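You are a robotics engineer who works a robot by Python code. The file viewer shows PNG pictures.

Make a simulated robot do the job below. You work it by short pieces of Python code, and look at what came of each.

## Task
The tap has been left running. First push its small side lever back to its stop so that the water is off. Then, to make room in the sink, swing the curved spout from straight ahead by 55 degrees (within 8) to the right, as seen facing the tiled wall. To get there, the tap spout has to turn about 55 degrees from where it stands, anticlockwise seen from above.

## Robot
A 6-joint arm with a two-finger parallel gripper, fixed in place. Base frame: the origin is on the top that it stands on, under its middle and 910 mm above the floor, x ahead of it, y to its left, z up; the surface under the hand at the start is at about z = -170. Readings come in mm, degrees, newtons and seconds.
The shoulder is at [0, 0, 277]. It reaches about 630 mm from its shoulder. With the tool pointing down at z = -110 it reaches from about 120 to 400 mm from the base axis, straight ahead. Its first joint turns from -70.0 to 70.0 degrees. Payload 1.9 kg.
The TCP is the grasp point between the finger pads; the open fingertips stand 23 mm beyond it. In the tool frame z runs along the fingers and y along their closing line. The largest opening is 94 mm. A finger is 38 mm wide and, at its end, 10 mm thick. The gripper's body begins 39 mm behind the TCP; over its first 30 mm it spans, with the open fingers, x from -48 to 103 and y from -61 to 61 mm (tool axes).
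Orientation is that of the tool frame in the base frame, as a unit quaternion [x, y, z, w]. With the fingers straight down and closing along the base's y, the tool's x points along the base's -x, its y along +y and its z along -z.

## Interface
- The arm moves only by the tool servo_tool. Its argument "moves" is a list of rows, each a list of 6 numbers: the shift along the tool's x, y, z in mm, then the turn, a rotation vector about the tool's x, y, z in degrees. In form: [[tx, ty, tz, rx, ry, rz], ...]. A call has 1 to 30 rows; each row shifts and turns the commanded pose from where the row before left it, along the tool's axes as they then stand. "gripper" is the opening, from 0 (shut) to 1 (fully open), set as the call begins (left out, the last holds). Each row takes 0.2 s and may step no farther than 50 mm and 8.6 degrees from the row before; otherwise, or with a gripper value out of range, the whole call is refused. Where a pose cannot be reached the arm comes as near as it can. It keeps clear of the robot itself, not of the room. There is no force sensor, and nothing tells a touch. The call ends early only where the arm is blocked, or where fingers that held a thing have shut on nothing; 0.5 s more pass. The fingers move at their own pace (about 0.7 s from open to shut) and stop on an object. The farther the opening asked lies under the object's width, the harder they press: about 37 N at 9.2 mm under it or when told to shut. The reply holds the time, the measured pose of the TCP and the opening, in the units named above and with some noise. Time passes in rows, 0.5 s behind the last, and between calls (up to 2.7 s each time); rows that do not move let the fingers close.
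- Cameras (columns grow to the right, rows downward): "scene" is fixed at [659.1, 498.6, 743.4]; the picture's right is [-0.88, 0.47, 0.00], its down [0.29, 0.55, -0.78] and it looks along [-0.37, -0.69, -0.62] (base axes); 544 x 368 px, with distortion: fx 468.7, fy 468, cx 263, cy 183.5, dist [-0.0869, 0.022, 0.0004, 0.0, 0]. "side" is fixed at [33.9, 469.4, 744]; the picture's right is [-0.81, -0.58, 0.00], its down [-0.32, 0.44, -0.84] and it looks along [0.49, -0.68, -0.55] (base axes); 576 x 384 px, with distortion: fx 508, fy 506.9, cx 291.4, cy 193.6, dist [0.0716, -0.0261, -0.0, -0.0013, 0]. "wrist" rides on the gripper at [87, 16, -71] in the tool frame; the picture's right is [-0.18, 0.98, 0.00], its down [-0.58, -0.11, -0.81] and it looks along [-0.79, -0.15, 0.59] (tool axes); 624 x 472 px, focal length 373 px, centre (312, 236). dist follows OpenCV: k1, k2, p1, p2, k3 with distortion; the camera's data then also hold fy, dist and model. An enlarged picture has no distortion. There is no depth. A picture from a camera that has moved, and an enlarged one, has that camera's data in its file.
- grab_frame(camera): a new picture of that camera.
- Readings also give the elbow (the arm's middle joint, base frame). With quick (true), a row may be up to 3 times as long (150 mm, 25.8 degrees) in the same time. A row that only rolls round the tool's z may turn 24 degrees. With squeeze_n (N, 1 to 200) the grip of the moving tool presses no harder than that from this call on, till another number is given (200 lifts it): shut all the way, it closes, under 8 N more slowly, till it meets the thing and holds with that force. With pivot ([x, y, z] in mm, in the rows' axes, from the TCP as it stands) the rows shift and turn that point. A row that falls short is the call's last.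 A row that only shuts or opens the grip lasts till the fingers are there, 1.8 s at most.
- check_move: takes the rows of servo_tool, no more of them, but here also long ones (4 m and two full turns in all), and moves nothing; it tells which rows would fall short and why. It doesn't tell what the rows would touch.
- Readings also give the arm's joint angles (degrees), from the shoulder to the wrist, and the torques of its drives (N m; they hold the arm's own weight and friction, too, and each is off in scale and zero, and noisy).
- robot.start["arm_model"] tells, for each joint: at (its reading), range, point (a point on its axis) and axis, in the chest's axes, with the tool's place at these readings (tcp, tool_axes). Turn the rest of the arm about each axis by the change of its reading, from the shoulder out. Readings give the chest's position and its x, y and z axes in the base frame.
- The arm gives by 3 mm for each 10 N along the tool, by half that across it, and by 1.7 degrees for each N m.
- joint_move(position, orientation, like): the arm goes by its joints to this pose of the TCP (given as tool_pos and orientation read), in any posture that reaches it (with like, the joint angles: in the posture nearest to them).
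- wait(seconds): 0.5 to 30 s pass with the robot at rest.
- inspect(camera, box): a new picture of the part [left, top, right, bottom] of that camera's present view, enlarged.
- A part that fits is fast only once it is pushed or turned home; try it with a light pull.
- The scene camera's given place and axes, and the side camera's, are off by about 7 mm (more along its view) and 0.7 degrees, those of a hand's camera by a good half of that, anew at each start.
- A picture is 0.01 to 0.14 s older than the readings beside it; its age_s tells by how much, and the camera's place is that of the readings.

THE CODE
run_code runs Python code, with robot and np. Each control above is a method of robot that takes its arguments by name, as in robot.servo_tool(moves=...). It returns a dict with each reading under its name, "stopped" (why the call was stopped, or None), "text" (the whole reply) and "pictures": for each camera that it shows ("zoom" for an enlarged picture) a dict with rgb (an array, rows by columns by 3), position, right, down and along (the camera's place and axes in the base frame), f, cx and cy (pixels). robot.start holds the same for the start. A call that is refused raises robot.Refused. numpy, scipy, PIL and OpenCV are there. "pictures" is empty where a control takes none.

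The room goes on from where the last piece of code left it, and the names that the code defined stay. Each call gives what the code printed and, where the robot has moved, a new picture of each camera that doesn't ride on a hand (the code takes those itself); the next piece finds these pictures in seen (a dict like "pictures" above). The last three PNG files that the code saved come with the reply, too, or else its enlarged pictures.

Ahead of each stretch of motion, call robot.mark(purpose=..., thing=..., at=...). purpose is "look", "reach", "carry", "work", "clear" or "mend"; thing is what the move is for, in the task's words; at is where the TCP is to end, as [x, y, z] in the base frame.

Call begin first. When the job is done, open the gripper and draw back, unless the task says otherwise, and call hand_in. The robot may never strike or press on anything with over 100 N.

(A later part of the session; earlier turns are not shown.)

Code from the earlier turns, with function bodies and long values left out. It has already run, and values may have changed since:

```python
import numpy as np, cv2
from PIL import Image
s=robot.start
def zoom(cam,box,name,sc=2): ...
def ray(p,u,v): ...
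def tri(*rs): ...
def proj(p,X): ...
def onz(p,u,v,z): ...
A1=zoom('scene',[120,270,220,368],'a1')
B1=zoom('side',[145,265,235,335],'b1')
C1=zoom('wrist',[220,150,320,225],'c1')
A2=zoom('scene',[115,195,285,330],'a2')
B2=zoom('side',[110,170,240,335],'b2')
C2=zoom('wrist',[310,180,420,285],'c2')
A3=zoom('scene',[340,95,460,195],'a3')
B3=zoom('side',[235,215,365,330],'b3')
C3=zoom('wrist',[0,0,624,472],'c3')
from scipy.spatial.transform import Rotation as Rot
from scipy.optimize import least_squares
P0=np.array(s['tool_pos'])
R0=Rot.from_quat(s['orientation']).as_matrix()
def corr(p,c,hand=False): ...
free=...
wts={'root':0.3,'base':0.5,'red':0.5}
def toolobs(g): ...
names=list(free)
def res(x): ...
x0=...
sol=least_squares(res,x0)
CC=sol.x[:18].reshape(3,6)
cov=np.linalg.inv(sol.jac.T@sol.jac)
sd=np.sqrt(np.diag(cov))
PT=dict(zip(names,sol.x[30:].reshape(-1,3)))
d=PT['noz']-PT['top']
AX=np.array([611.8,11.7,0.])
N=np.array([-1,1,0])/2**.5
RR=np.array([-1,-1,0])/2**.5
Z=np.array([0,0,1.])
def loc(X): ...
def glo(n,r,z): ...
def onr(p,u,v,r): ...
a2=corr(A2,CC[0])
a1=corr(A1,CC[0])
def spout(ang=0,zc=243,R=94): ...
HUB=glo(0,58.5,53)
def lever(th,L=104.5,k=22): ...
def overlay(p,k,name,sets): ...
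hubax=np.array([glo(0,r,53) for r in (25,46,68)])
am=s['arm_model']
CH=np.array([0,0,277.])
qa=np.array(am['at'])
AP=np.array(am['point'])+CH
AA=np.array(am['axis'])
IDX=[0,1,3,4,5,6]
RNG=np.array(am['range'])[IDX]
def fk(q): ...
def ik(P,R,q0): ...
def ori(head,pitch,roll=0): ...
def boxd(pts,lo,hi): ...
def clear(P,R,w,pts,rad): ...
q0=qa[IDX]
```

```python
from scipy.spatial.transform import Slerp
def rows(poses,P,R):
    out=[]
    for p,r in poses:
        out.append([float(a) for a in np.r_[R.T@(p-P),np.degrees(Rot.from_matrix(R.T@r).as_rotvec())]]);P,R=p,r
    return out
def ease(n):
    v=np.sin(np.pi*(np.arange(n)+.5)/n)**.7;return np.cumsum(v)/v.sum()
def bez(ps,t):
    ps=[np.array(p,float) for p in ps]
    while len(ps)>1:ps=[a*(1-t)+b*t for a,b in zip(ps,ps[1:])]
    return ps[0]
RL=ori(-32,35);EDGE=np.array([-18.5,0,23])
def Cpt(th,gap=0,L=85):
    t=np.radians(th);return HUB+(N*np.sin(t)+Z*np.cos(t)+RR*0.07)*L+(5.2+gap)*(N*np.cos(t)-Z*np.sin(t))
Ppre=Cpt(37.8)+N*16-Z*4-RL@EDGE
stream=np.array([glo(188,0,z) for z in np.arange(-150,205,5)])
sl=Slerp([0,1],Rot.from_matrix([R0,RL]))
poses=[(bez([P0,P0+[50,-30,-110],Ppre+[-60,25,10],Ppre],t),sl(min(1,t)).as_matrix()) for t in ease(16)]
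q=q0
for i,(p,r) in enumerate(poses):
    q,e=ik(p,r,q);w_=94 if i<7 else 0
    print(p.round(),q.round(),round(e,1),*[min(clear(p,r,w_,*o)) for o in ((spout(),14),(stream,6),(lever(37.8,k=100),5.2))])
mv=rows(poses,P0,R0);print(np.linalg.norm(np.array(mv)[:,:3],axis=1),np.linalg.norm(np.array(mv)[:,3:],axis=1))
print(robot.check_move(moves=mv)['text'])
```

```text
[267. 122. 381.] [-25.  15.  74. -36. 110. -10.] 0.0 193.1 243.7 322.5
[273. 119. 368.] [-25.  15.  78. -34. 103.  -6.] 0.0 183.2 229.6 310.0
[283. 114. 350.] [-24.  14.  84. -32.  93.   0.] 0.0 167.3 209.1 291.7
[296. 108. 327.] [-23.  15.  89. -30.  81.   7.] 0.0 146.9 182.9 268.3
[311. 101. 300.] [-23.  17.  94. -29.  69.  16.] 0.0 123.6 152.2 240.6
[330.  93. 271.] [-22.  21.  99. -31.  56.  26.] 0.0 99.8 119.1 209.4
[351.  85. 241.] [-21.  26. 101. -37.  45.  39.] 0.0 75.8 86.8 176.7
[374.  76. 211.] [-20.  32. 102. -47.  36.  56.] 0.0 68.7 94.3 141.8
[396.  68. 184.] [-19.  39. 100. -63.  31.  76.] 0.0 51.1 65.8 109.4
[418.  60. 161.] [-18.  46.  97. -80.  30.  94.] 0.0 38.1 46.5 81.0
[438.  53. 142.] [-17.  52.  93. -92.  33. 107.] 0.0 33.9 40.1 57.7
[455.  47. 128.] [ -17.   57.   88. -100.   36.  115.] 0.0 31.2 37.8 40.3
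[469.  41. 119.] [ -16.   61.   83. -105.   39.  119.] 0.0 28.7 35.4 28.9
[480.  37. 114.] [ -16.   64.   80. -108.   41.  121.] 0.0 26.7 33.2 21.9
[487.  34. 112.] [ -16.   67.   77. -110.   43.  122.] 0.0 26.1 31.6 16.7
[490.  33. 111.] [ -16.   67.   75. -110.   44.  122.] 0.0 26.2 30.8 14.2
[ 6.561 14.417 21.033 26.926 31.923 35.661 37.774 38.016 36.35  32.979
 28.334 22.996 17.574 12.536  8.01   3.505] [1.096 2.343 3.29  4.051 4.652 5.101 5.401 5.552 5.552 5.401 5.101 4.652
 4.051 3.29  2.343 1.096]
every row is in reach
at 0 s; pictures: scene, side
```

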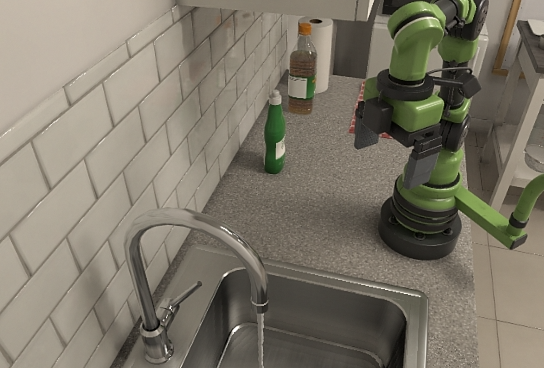

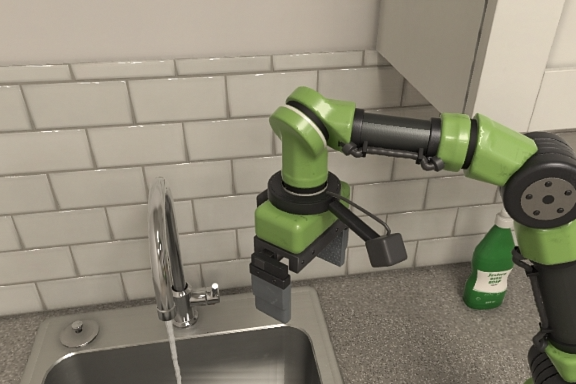

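```python
cur=[P0,R0]
def go(poses,**kw):
    r=robot.servo_tool(moves=rows(poses,*cur),**kw);cur[:]=poses[-1]
    Rm=Rot.from_quat(r['orientation']).as_matrix()
    print(r['text']);print('stopped',r['stopped'],'err',np.array(r['tool_pos'])-cur[0],np.degrees(Rot.from_matrix(Rm@cur[1].T).as_rotvec()))
    return r
robot.mark(purpose='reach',thing='small side lever',at=[float(a) for a in Ppre])
r1=go(poses,gripper=0)
A4=zoom('scene',[130,255,260,365],'a4')
B4=zoom('side',[145,245,295,345],'b4')
C4=zoom('wrist',[160,60,460,290],'c4')
```

```text
clock: 3.9
tool_pos: [489.7, 32.1, 111.8]
orientation: [0.243, 0.852, -0.126, 0.445]
grip_width: 0.0
joint angles: [-15.6, 67.1, 0.0, 75.8, -110.5, 44.0, 122.1]
joint torques: [-0.36, -8.59, -0.22, -2.26, -0.45, 0.56, 0.0]
elbow: [238.3, 62.8, 355.4]
joints allow a turn about the tool's z of: [50.0, -290.0]
chest position: [1.0, 0.4, 277.2]
chest axes: [[1.0, 0.0, 0.0], [0.0, 1.0, 0.0], [0.0, 0.0, 1.0]]
stopped None err [-0.493 -0.691  0.786] [ 0.007 -0.158  0.209]
a4 3.27 times; it has an f, cx and cy of its own (742, 1088, 3) 3063.6 997.5 -468.7
b4 3.85 times; it has an f, cx and cy of its own (768, 1152, 3) 3914.2 1122.1 -393.7
c4 2.05 times; it has an f, cx and cy of its own (944, 1248, 3) 1530.6 632.7 722.9
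at 4 s; pictures: scene, side, a4.png, b4.png, c4.png
```

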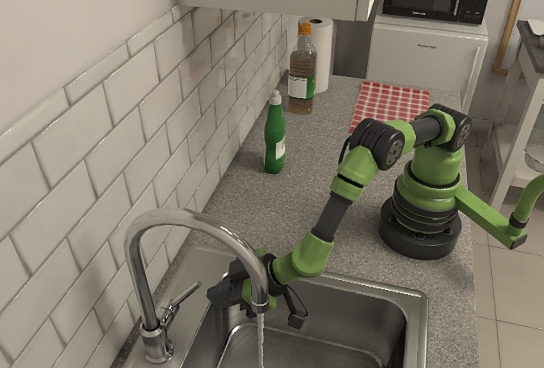

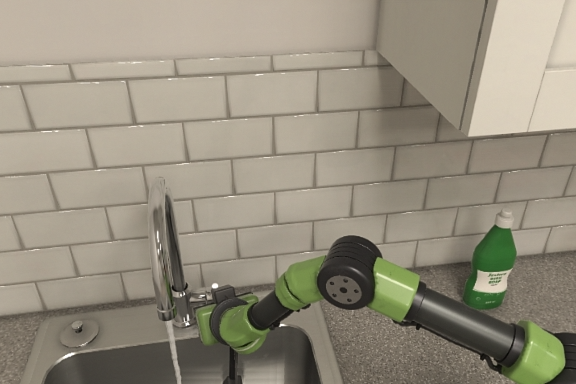

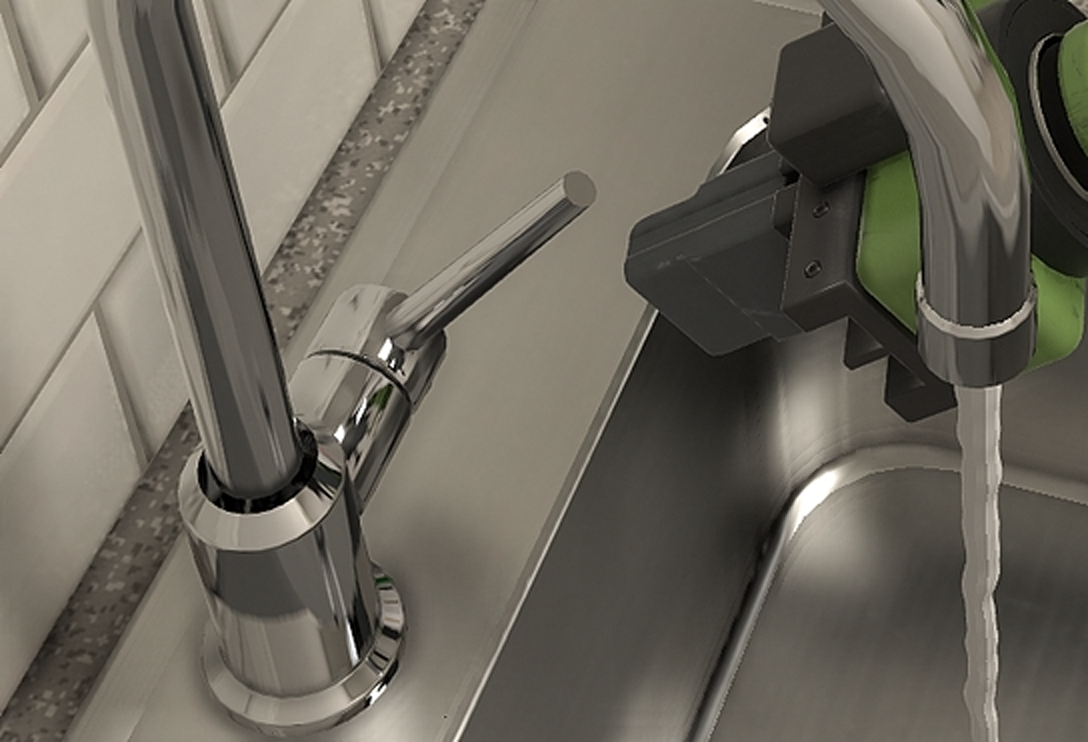

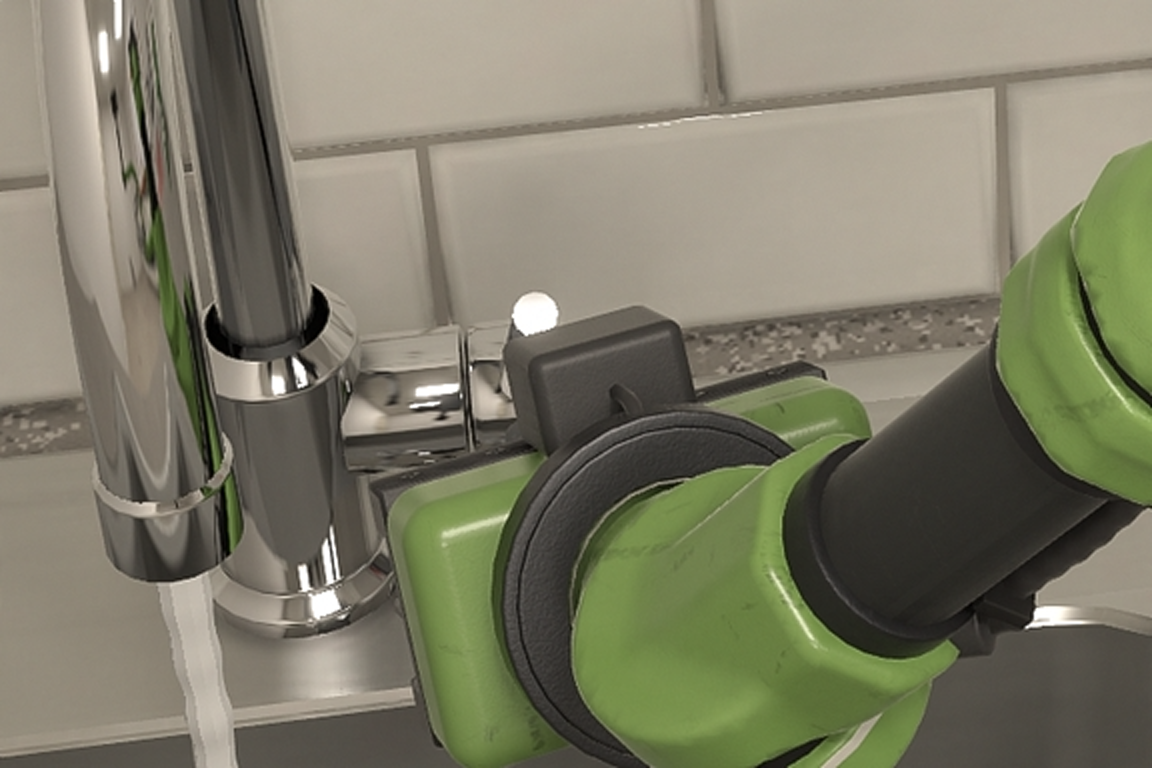

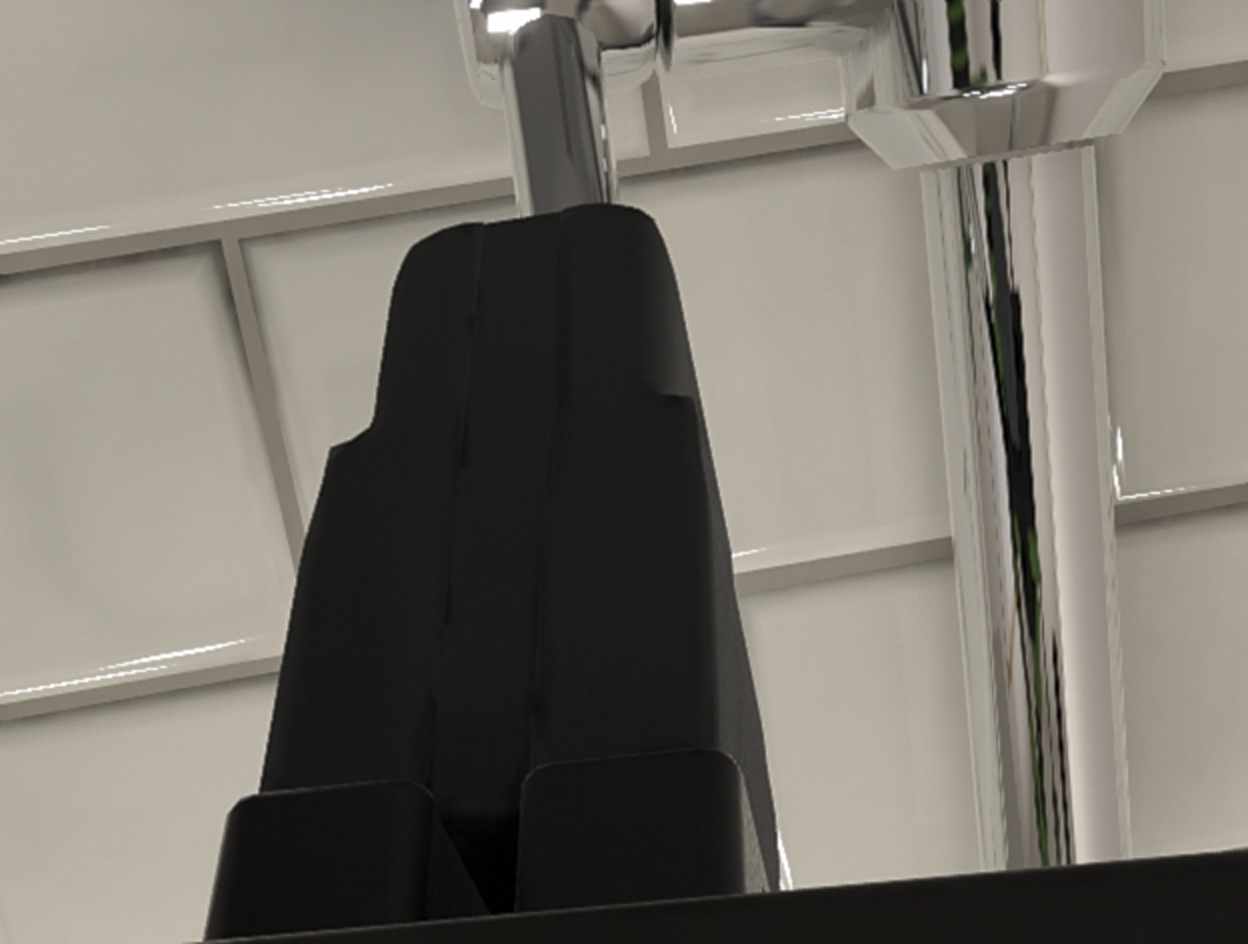

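```python
Pm=np.array(r1['tool_pos']);Rm=Rot.from_quat(r1['orientation']).as_matrix()
ft=np.array([Pm+Rm@np.array([x,y,23]) for x in (-18.5,18.5) for y in (-10,0,10)])
for p,k,n in ((A4,0,'o1'),(C4,2,'o2')):
    overlay(p,k,n,[(spout()[:20:3] if k==2 else spout()[::3],12,(255,0,0)),(lever(37.8,k=8),5.2,(0,255,0)),(ft,.6,(255,255,0))])
print(loc(ft))
```

```text
[[ 69.809  74.922 113.813]
 [ 72.094  65.187 113.829]
 [ 74.379  55.451 113.845]
 [ 90.413  79.71   83.457]
 [ 92.698  69.974  83.472]
 [ 94.983  60.239  83.488]]
at 4 s; pictures: o1.png, o2.png
```

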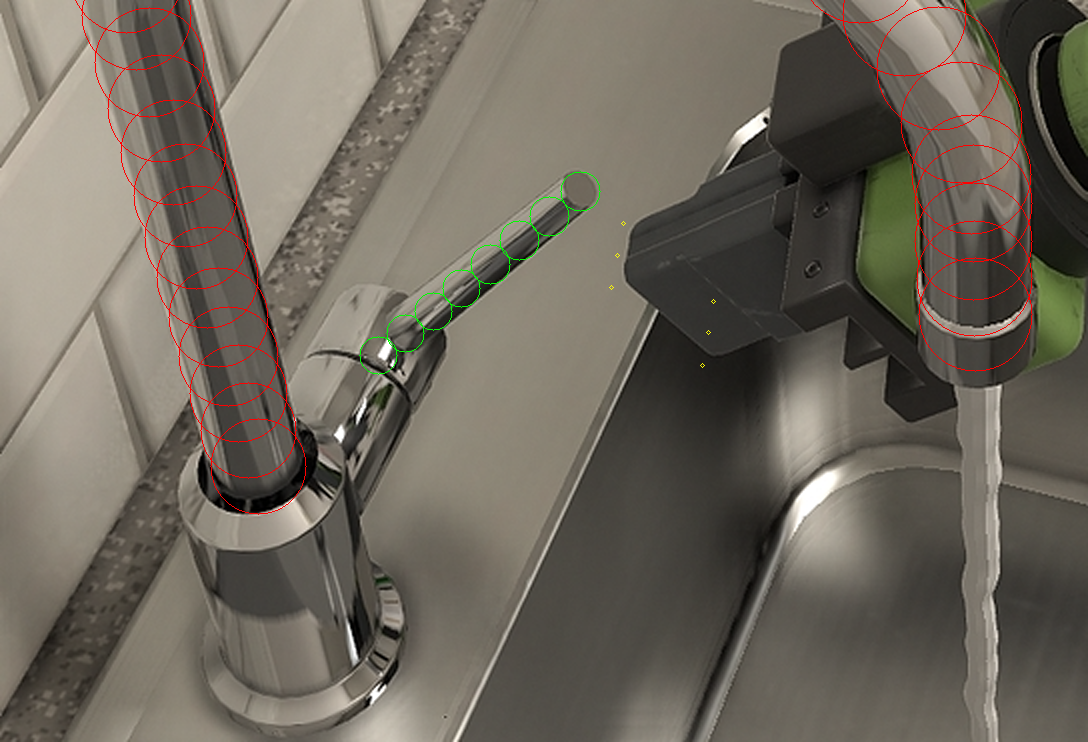

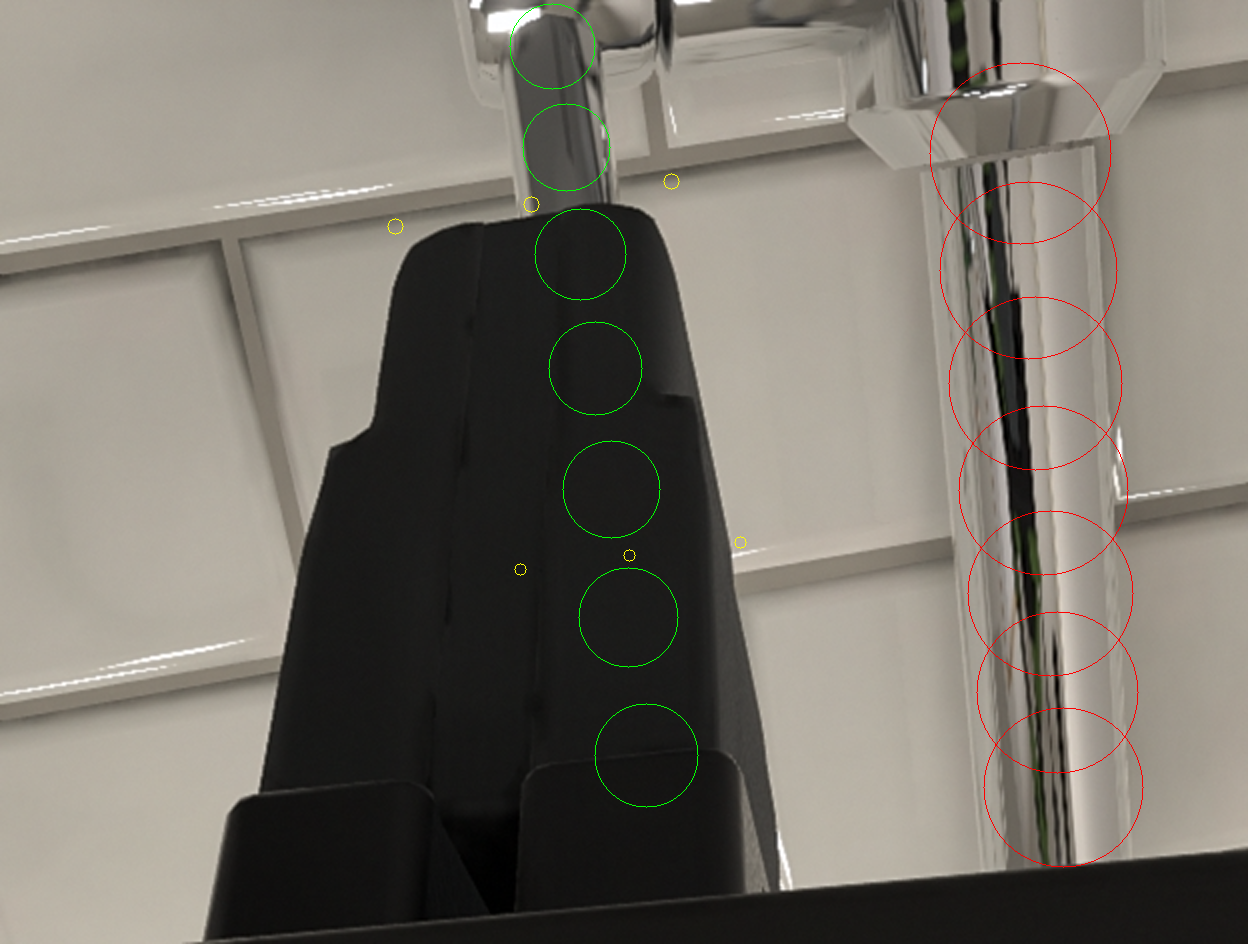

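```python
dense=[Ppre+(Cpt(37.8)-RL@EDGE-Ppre)*t for t in np.linspace(0,1,20)]+[Cpt(th,-4*(1-th/37.8))-RL@EDGE for th in np.linspace(37.5,0,80)]
def resample(dense,ts):
    dense=np.array(dense);S=np.r_[0,np.cumsum(np.linalg.norm(np.diff(dense,axis=0),axis=1))];S/=S[-1]
    return [np.array([np.interp(t,S,dense[:,i]) for i in range(3)]) for t in ts]
v=np.array([4,7,8,8,8,8,8,7,6,4.5,3,2,1.2]);ts=np.cumsum(v)/v.sum()
poses=[(p,RL) for p in resample(dense,ts)]
robot.mark(purpose='work',thing='small side lever',at=[float(a) for a in poses[-1][0]])
r2=go(poses)
A5=zoom('scene',[130,255,280,365],'a5')
B5=zoom('side',[145,225,295,345],'b5')
C5=zoom('wrist',[0,0,624,472],'c5')
overlay(A5,0,'a5',[(lever(0,k=8),5.2,(0,255,0))])
```

```text
clock: 6.8
tool_pos: [540.0, -16.5, 137.8]
orientation: [0.244, 0.852, -0.128, 0.444]
grip_width: 0.0
joint angles: [-7.6, 71.2, 0.0, 56.1, -91.7, 36.9, 96.7]
joint torques: [1.18, -10.09, -0.35, -4.35, -0.65, 0.11, -0.1]
elbow: [248.4, 32.7, 337.4]
joints allow a turn about the tool's z of: [70.0, -270.0]
chest position: [1.0, 0.4, 277.2]
chest axes: [[1.0, 0.0, 0.0], [0.0, 1.0, 0.0], [0.0, 0.0, 1.0]]
stopped None err [-0.402  0.918  1.762] [-0.109 -0.019 -0.005]
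a5 3.27 times; it has an f, cx and cy of its own (742, 1088, 3) 3063.6 931.3 -468.7
b5 3.21 times; it has an f, cx and cy of its own (768, 1152, 3) 3263.6 1031.7 -200.5
c5 1.00 times; it has an f, cx and cy of its own (944, 1248, 3) 745.8 624.5 472.5
at 7 s; pictures: scene, side, b5.png, c5.png, a5.png
```

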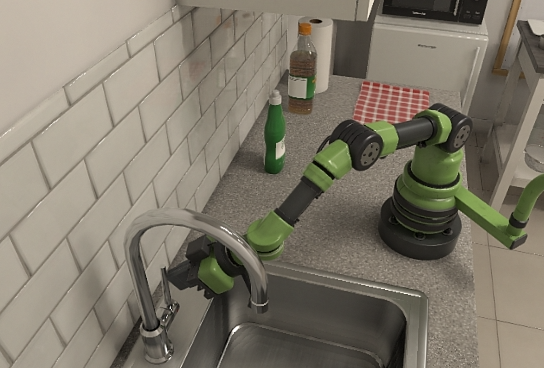

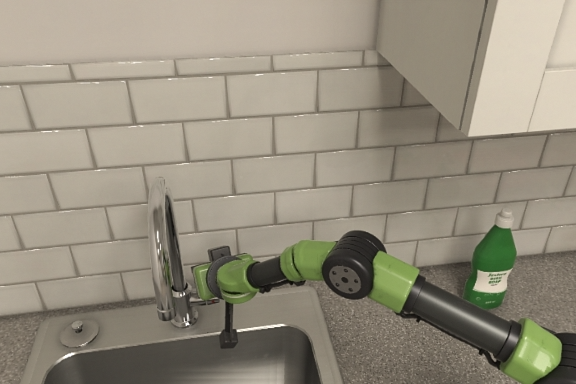

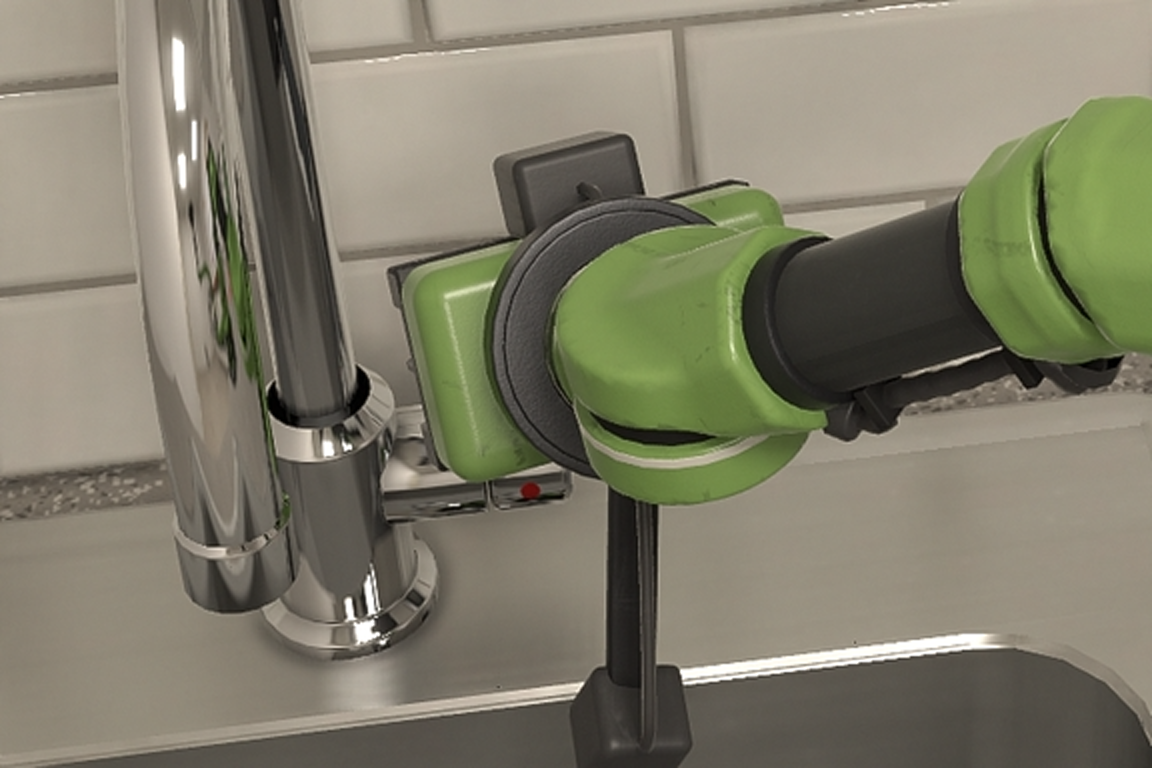

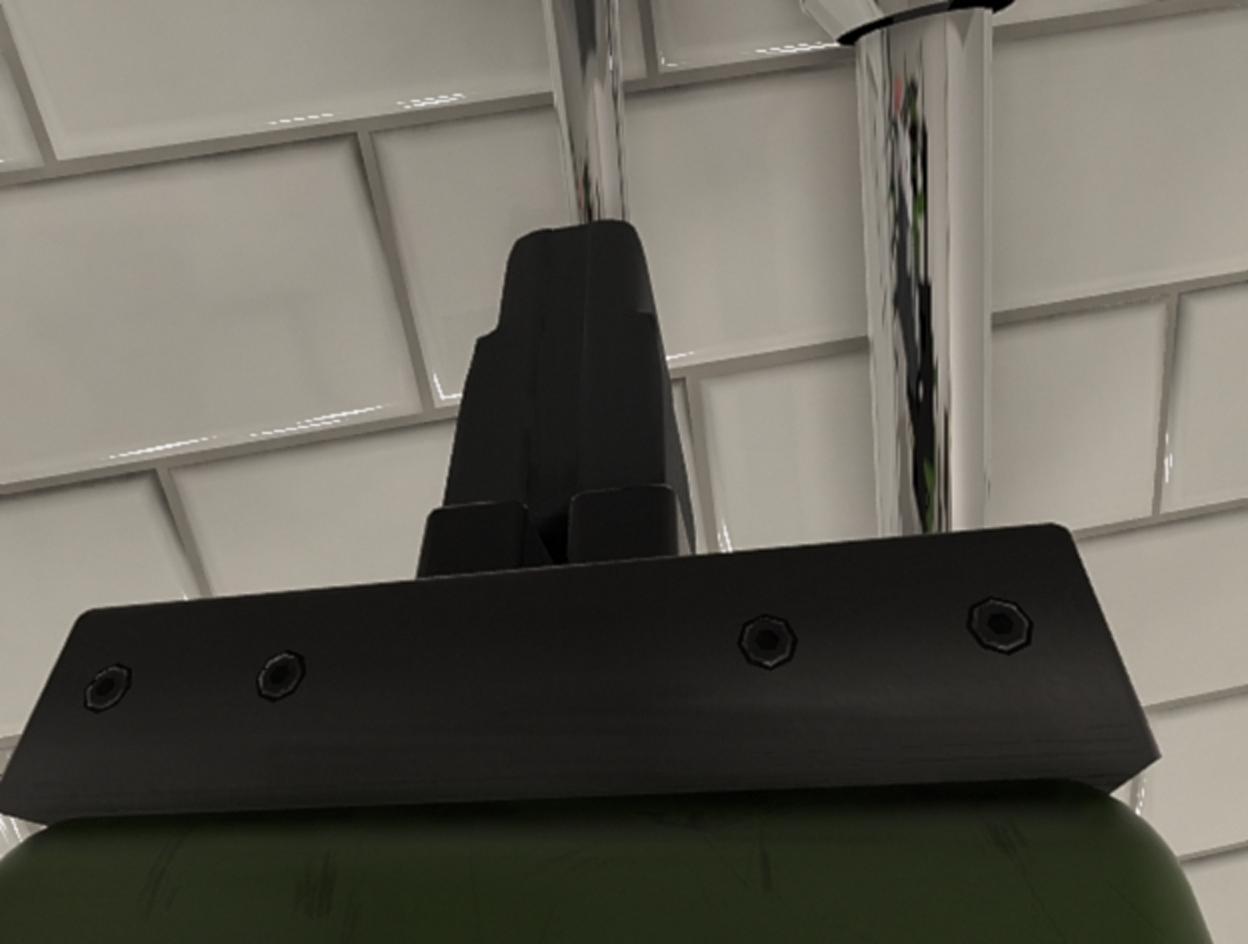

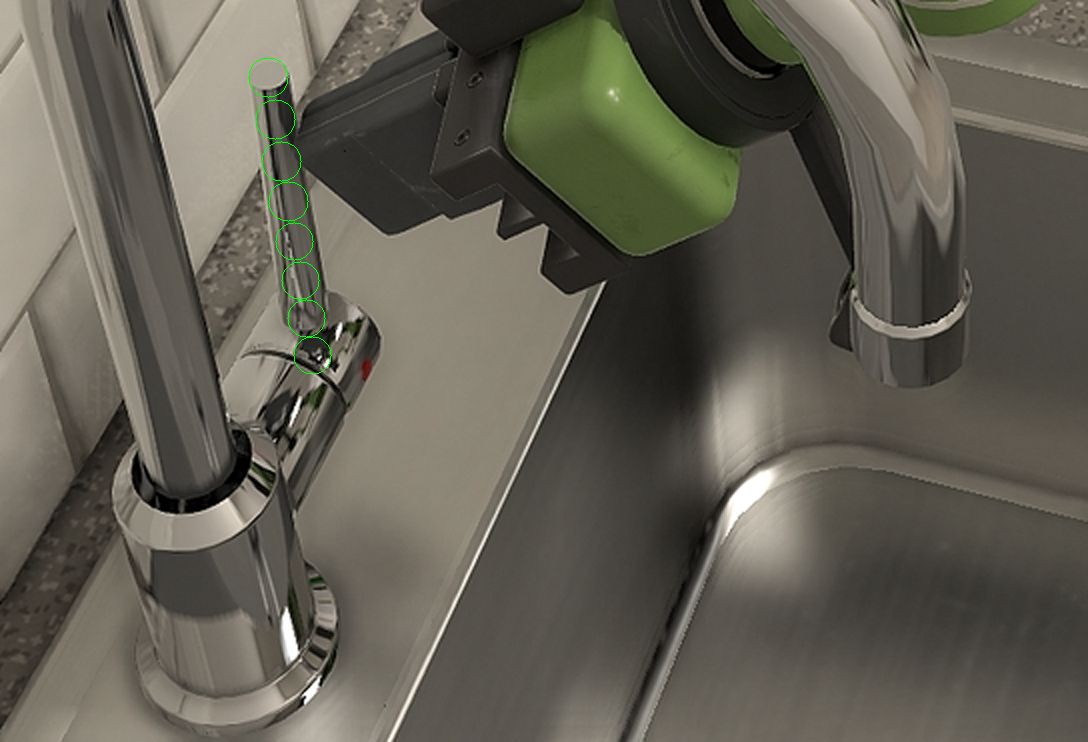

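```python
Ab=zoom('scene',[140,255,200,315],'ab')
poses=[(cur[0]-N*d,RL) for d in (1.5,3)]
robot.mark(purpose='work',thing='small side lever',at=[float(a) for a in poses[-1][0]])
r3=go(poses)
Ac=zoom('scene',[140,255,200,315],'ac')
overlay(Ab,0,'ab',[(lever(0,k=2),5.2,(0,255,0))]);overlay(Ac,0,'ac',[(lever(0,k=2),5.2,(0,255,0))])
```

```text
ab 6.03 times; it has an f, cx and cy of its own (742, 1088, 3) 5656.4 1677.3 -866.7
clock: 7.5
tool_pos: [540.1, -16.4, 137.8]
orientation: [0.245, 0.852, -0.128, 0.444]
grip_width: 0.0
joint angles: [-7.6, 71.3, 0.0, 55.8, -91.5, 37.1, 96.4]
joint torques: [2.73, -10.44, -0.3, -6.14, -1.24, -0.32, -0.18]
elbow: [251.1, 31.4, 340.2]
joints allow a turn about the tool's z of: [80.0, -260.0]
chest position: [1.0, 0.4, 277.2]
chest axes: [[1.0, 0.0, 0.0], [0.0, 1.0, 0.0], [0.0, 0.0, 1.0]]
stopped None err [-2.423  3.139  1.762] [-0.058 -0.034 -0.103]
ac 6.03 times; it has an f, cx and cy of its own (742, 1088, 3) 5656.4 1677.3 -866.7
at 7 s; pictures: scene, side, ab.png, ac.png
```

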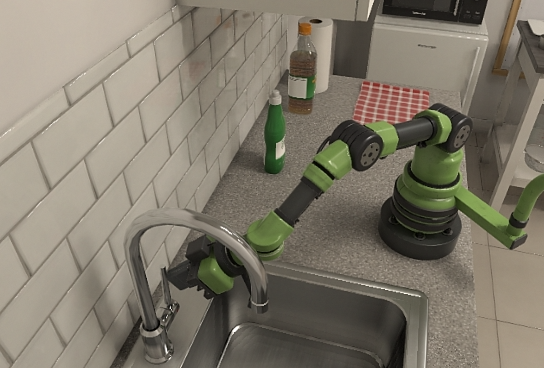

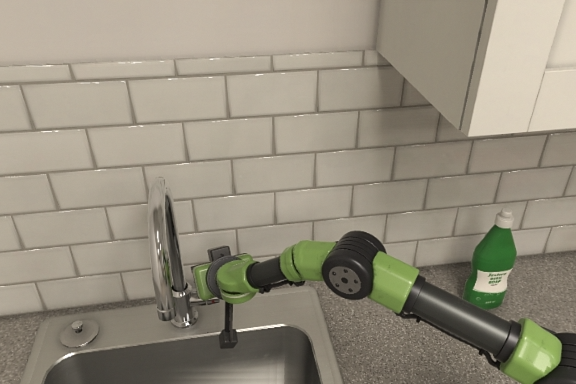

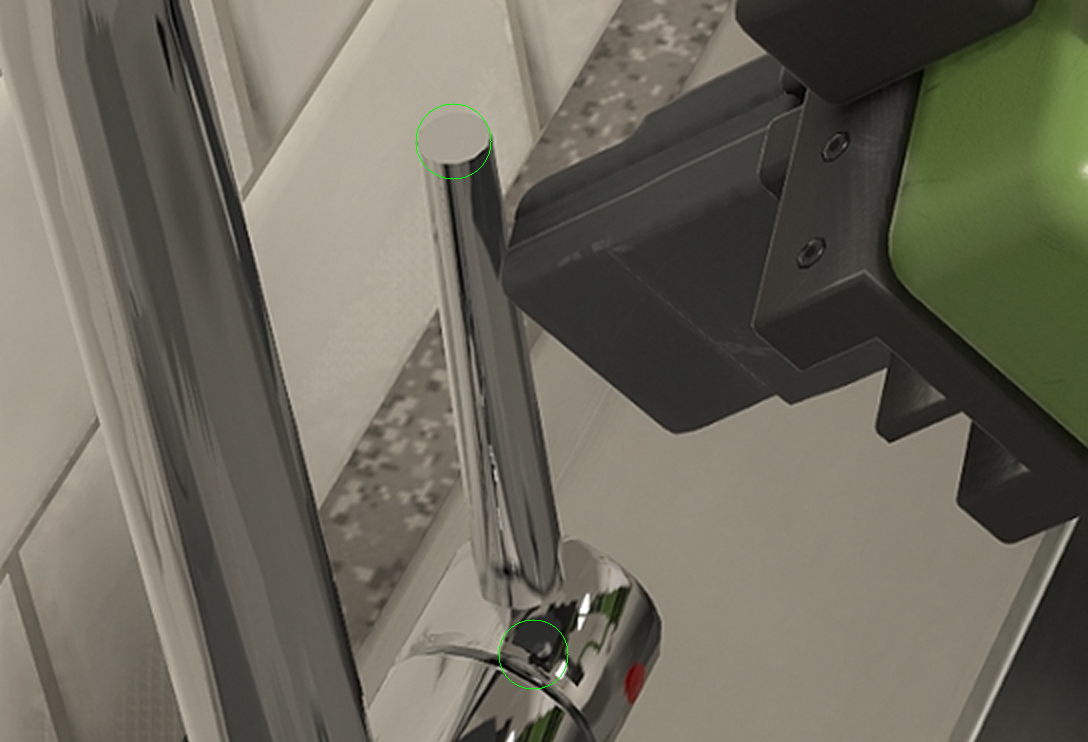

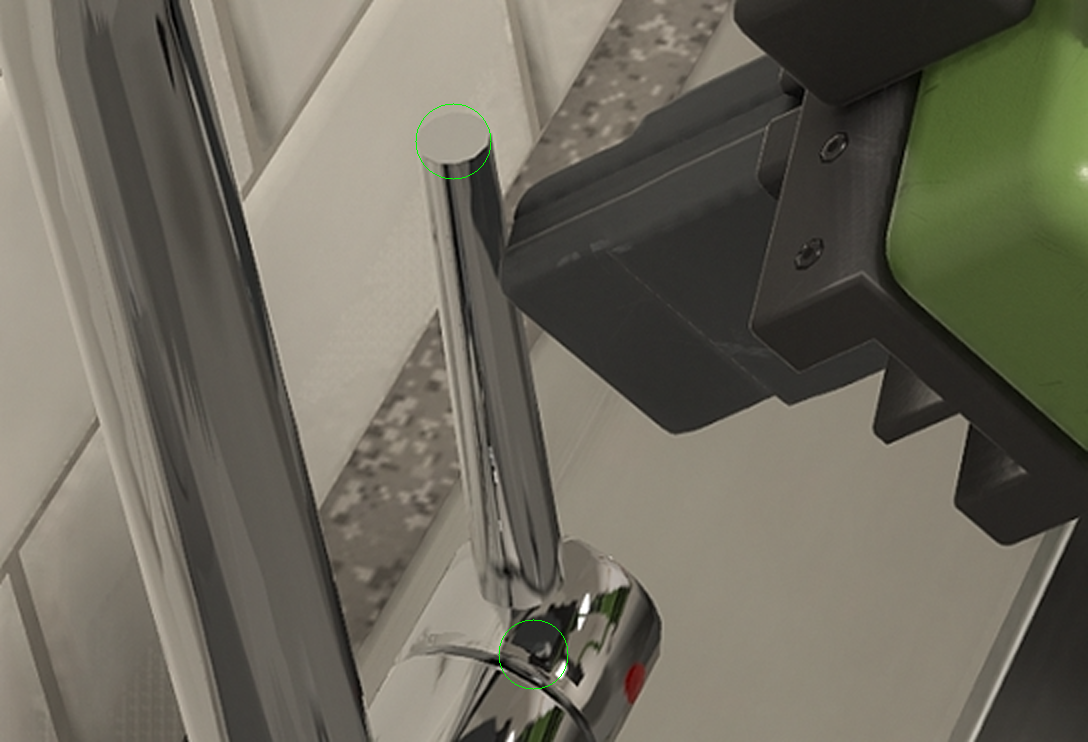

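```python
W=46;PIT=32;H0=-36;H1=-22
def hv(h):return np.array([np.cos(np.radians(h)),np.sin(np.radians(h)),0])
def tube(a,z=257):return AX+Rot.from_euler('z',a,degrees=True).apply(N*188+RR*0.7)+Z*z
RS=ori(H0,PIT);PS=tube(0)-hv(H0)*2
ctrl=[cur[0],glo(150,85,140),glo(275,125,235),glo(295,5,275),PS-hv(H0)*45+Z*4,PS]
dense=[bez(ctrl,t) for t in np.linspace(0,1,300)]
v=np.array([8,17,25,31,34,35,35,33,30,26,22,19,16,14,12,10,7,3.5]);ts=np.cumsum(v)/v.sum()
sl=Slerp([0,1],Rot.from_matrix([RL,RS]))
appr=[(p,sl(min(t,1)).as_matrix()) for p,t in zip(resample(dense,ts),ts)]
q=np.array(r3['joint angles'])[IDX]
for p,r in appr:
    q,e=ik(p,r,q);print(loc(p).round(),q.round(),round(e,1),*clear(p,r,W,spout(),12.5),*clear(p,r,W,lever(0,k=100),5.2))
def swing(a):
    u=a/55;h=H0+(H1-H0)*(1-(1-u)**2);R=ori(h,PIT)
    ahead=2+12*np.radians(a-(h-H0))*0.8
    return tube(a)-hv(h)*ahead-R[:,1]*(W/2-12.3),R
print()
for a in np.linspace(0,55,8):
    p,r=swing(a);q,e=ik(p,r,q);print(round(a),p.round(),q.round(),round(e,1),*clear(p,r,W,spout(a),12.3),*clear(p,r,W,lever(0,k=100),5.2))
mv=rows(appr,*cur);print(np.linalg.norm(np.array(mv)[:,:3],axis=1))
```

```text
[ 34.  72. 136.] [ -8.  71.  58. -93.  37.  99.] 0.0 23.1 52.2 18.0 50.7
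[ 50.  74. 138.] [-10.  68.  65. -99.  38. 106.] 0.0 32.9 50.3 24.8 65.9
[ 73.  77. 142.] [ -12.   64.   73. -105.   41.  113.] 0.0 51.9 38.2 43.3 89.2
[102.  81. 150.] [ -15.   60.   81. -108.   45.  119.] 0.0 59.8 32.5 69.5 118.0
[132.  83. 161.] [ -20.   55.   89. -109.   48.  122.] 0.0 44.1 28.6 98.8 150.1
[162.  84. 175.] [ -24.   51.   94. -107.   52.  122.] 0.0 37.8 23.7 129.4 183.2
[191.  82. 191.] [ -29.   48.   96. -103.   56.  120.] 0.0 30.2 31.3 159.7 215.7
[216.  76. 208.] [-33.  45.  96. -99.  60. 115.] 0.0 25.6 47.4 187.2 244.8
[237.  65. 225.] [-37.  44.  92. -94.  64. 109.] 0.0 24.8 63.6 210.1 268.5
[249.  51. 241.] [-39.  44.  86. -91.  68. 102.] 0.0 27.8 73.0 226.4 284.7
[252.  34. 252.] [-40.  46.  78. -88.  72.  95.] 0.0 27.3 75.4 233.7 291.4
[245.  20. 259.] [-39.  49.  70. -87.  74.  88.] 0.0 20.1 68.5 230.4 287.5
[233.  11. 260.] [-38.  52.  64. -86.  74.  84.] 0.0 13.0 56.8 221.3 277.9
[220.   6. 260.] [-36.  54.  60. -85.  74.  82.] 0.0 9.7 45.0 211.0 267.4
[209.   4. 259.] [-35.  55.  58. -85.  73.  80.] 0.0 10.0 34.2 201.6 257.7
[200.   2. 258.] [-33.  56.  56. -84.  73.  79.] 0.0 10.0 25.1 193.5 249.3
[193.   2. 257.] [-33.  57.  54. -84.  72.  78.] 0.0 9.8 18.8 187.8 243.5
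[190.   1. 257.] [-32.  58.  53. -84.  72.  78.] 0.0 9.8 15.7 185.0 240.6

0 [470. 137. 257.] [-32.  55.  60. -85.  70.  82.] 0.0 -0.7 15.9 181.9 239.0
8 [454. 117. 257.] [-30.  46.  77. -90.  60.  93.] 0.0 -0.7 16.5 177.0 236.0
16 [439.  95. 257.] [-28.  40.  90. -96.  53. 103.] 0.0 -0.7 17.2 172.7 233.7
24 [428.  72. 257.] [ -24.   36.   99. -103.   48.  111.] 0.0 -0.9 17.9 169.3 231.3
31 [420.  48. 257.] [ -20.   32.  107. -111.   43.  119.] 0.0 -1.1 18.6 166.2 228.0
39 [415.  22. 257.] [ -15.   30.  111. -120.   40.  126.] 0.0 -1.2 19.4 161.9 223.1
47 [413.  -3. 257.] [ -10.   29.  114. -128.   36.  132.] 0.0 -1.4 20.1 154.3 216.3
55 [415. -28. 257.] [  -5.   28.  115. -135.   33.  137.] 0.0 -1.5 20.9 146.1 207.1
[ 7.593 16.134 23.723 29.416 32.261 33.206 33.197 31.285 28.41  24.553
 20.62  17.719 15.088 13.266 11.386  9.492  6.645  3.322]
at 7 s; pictures: none, as the robot has not moved
```

```python
c=robot.check_move(moves=rows(appr,*cur));print(c['text'])
assert 'every row is in reach' in c['text']
robot.mark(purpose='reach',thing='curved spout',at=[float(a) for a in PS])
r4=go(appr,gripper=W/94)
A6=zoom('scene',[115,195,355,368],'a6')
C6=zoom('wrist',[0,0,624,472],'c6')
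overlay(A6,0,'a6',[(spout()[::4],12,(255,0,0)),(lever(0,k=2),5.2,(0,255,0))])
overlay(C6,2,'c6',[(spout()[-24::3],12,(255,0,0))])
```

```text
every row is in reach
clock: 11.5
tool_pos: [476.5, 144.9, 258.1]
orientation: [0.271, 0.832, -0.151, 0.459]
grip_width: 45.7
joint angles: [-32.3, 57.7, 0.0, 52.7, -83.7, 72.4, 76.9]
joint torques: [0.26, -8.78, -0.34, -3.46, -0.71, -0.13, -0.08]
elbow: [193.8, 123.5, 396.0]
joints allow a turn about the tool's z of: [90.0, -250.0]
chest position: [1.0, 0.4, 277.2]
chest axes: [[1.0, 0.0, 0.0], [0.0, 1.0, 0.0], [0.0, 0.0, 1.0]]
stopped None err [-0.251 -0.417  1.1  ] [-0.007  0.233 -0.162]
a6 2.09 times; it has an f, cx and cy of its own (742, 1088, 3) 1963.8 665.3 -48.1
c6 1.00 times; it has an f, cx and cy of its own (944, 1248, 3) 745.8 624.5 472.5
at 12 s; pictures: scene, side, a6.png, c6.png
```

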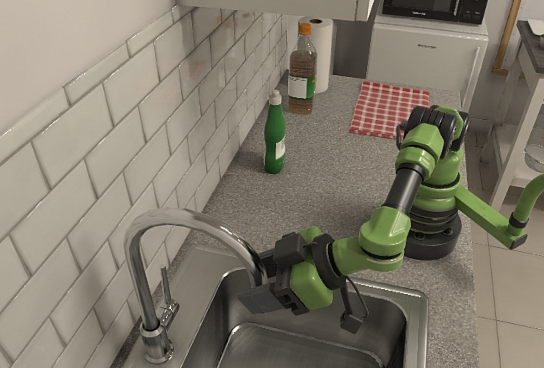

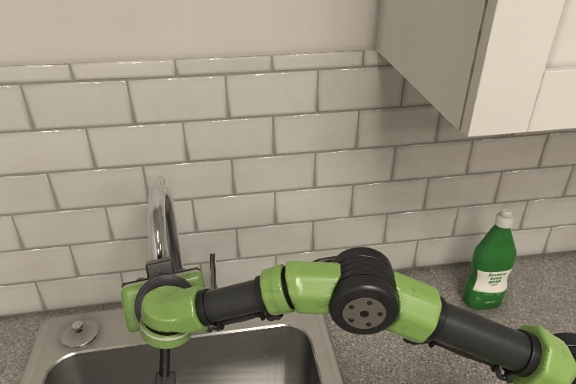

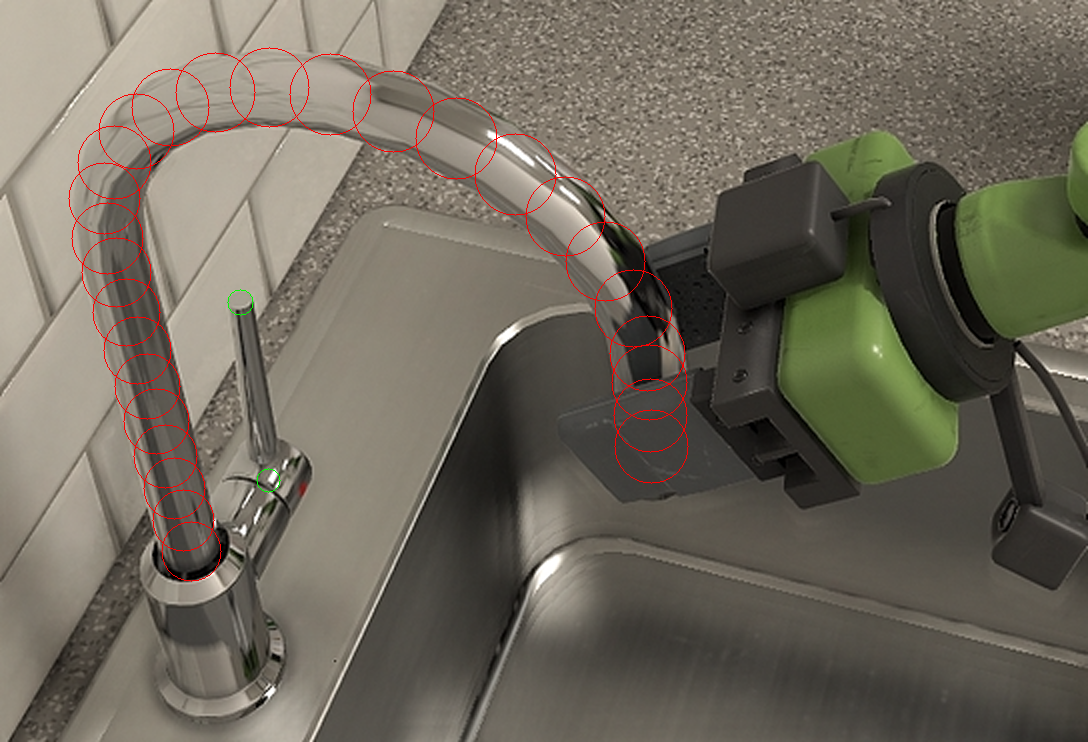

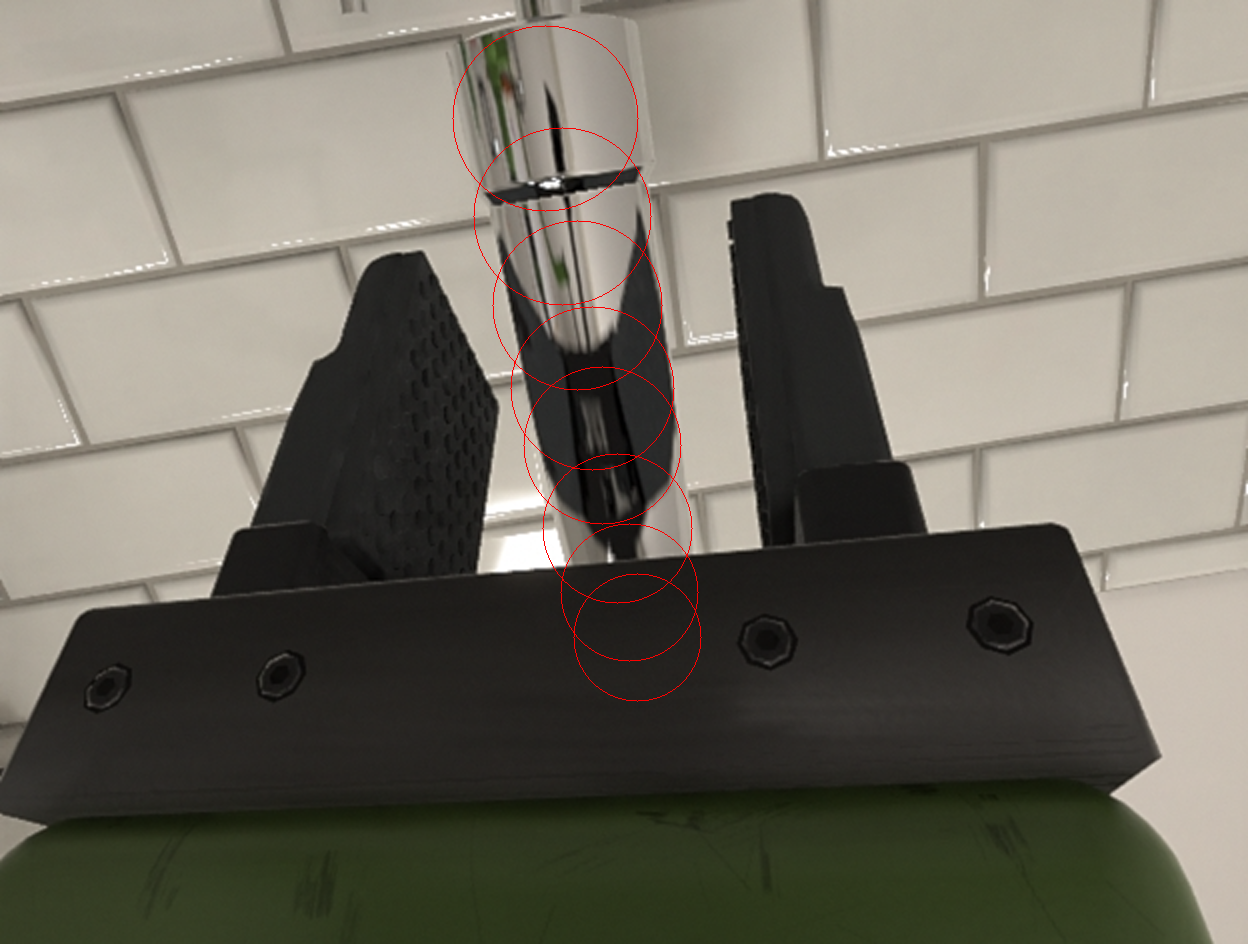

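```python
p0,r0=swing(0)
v=np.array([1.7,2.2,2.8,3.4,3.8,4,4,4,4,4,4,3.8,3.5,3,2.5,2,1.3,.7]);an=np.cumsum(v)/v.sum()*55
poses=[(PS+(p0-PS)*.45,r0),(p0,r0)]+[swing(a) for a in an]
c=robot.check_move(moves=rows(poses,*cur));print(c['text'])
assert 'every row is in reach' in c['text']
robot.mark(purpose='work',thing='curved spout',at=[float(a) for a in poses[-1][0]])
r5=go(poses)
A7=zoom('scene',[110,150,360,368],'a7')
B7=zoom('side',[135,140,385,340],'b7')
C7=zoom('wrist',[0,0,624,472],'c7')
overlay(A7,0,'a7',[(spout(55)[::4],11.5,(255,0,0)),(lever(0,k=2),5.2,(0,255,0))])
overlay(B7,1,'b7',[(spout(55)[::4],11.5,(255,0,0)),(lever(0,k=2),5.2,(0,255,0))])
overlay(C7,2,'c7',[(spout(55)[-24::3],11.5,(255,0,0))])
```

```text
every row is in reach
clock: 15.9
tool_pos: [413.4, -28.6, 257.6]
orientation: [0.166, 0.859, -0.093, 0.476]
grip_width: 45.8
joint angles: [-5.1, 28.0, 0.0, 114.7, -134.1, 33.1, 135.9]
joint torques: [0.45, -6.02, -0.26, -2.83, -0.3, 0.62, -0.01]
elbow: [142.1, 10.4, 493.2]
joints allow a turn about the tool's z of: [30.0, -310.0]
chest position: [1.0, 0.4, 277.2]
chest axes: [[1.0, 0.0, 0.0], [0.0, 1.0, 0.0], [0.0, 0.0, 1.0]]
stopped None err [-1.146 -0.367  0.6  ] [-0.094  0.034  0.07 ]
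a7 1.67 times; it has an f, cx and cy of its own (742, 1088, 3) 1561.6 640.7 113.3
b7 1.92 times; it has an f, cx and cy of its own (768, 1152, 3) 1955.6 695.1 207.1
c7 1.00 times; it has an f, cx and cy of its own (944, 1248, 3) 745.8 624.5 472.5
at 16 s; pictures: scene, side, a7.png, b7.png, c7.png
```

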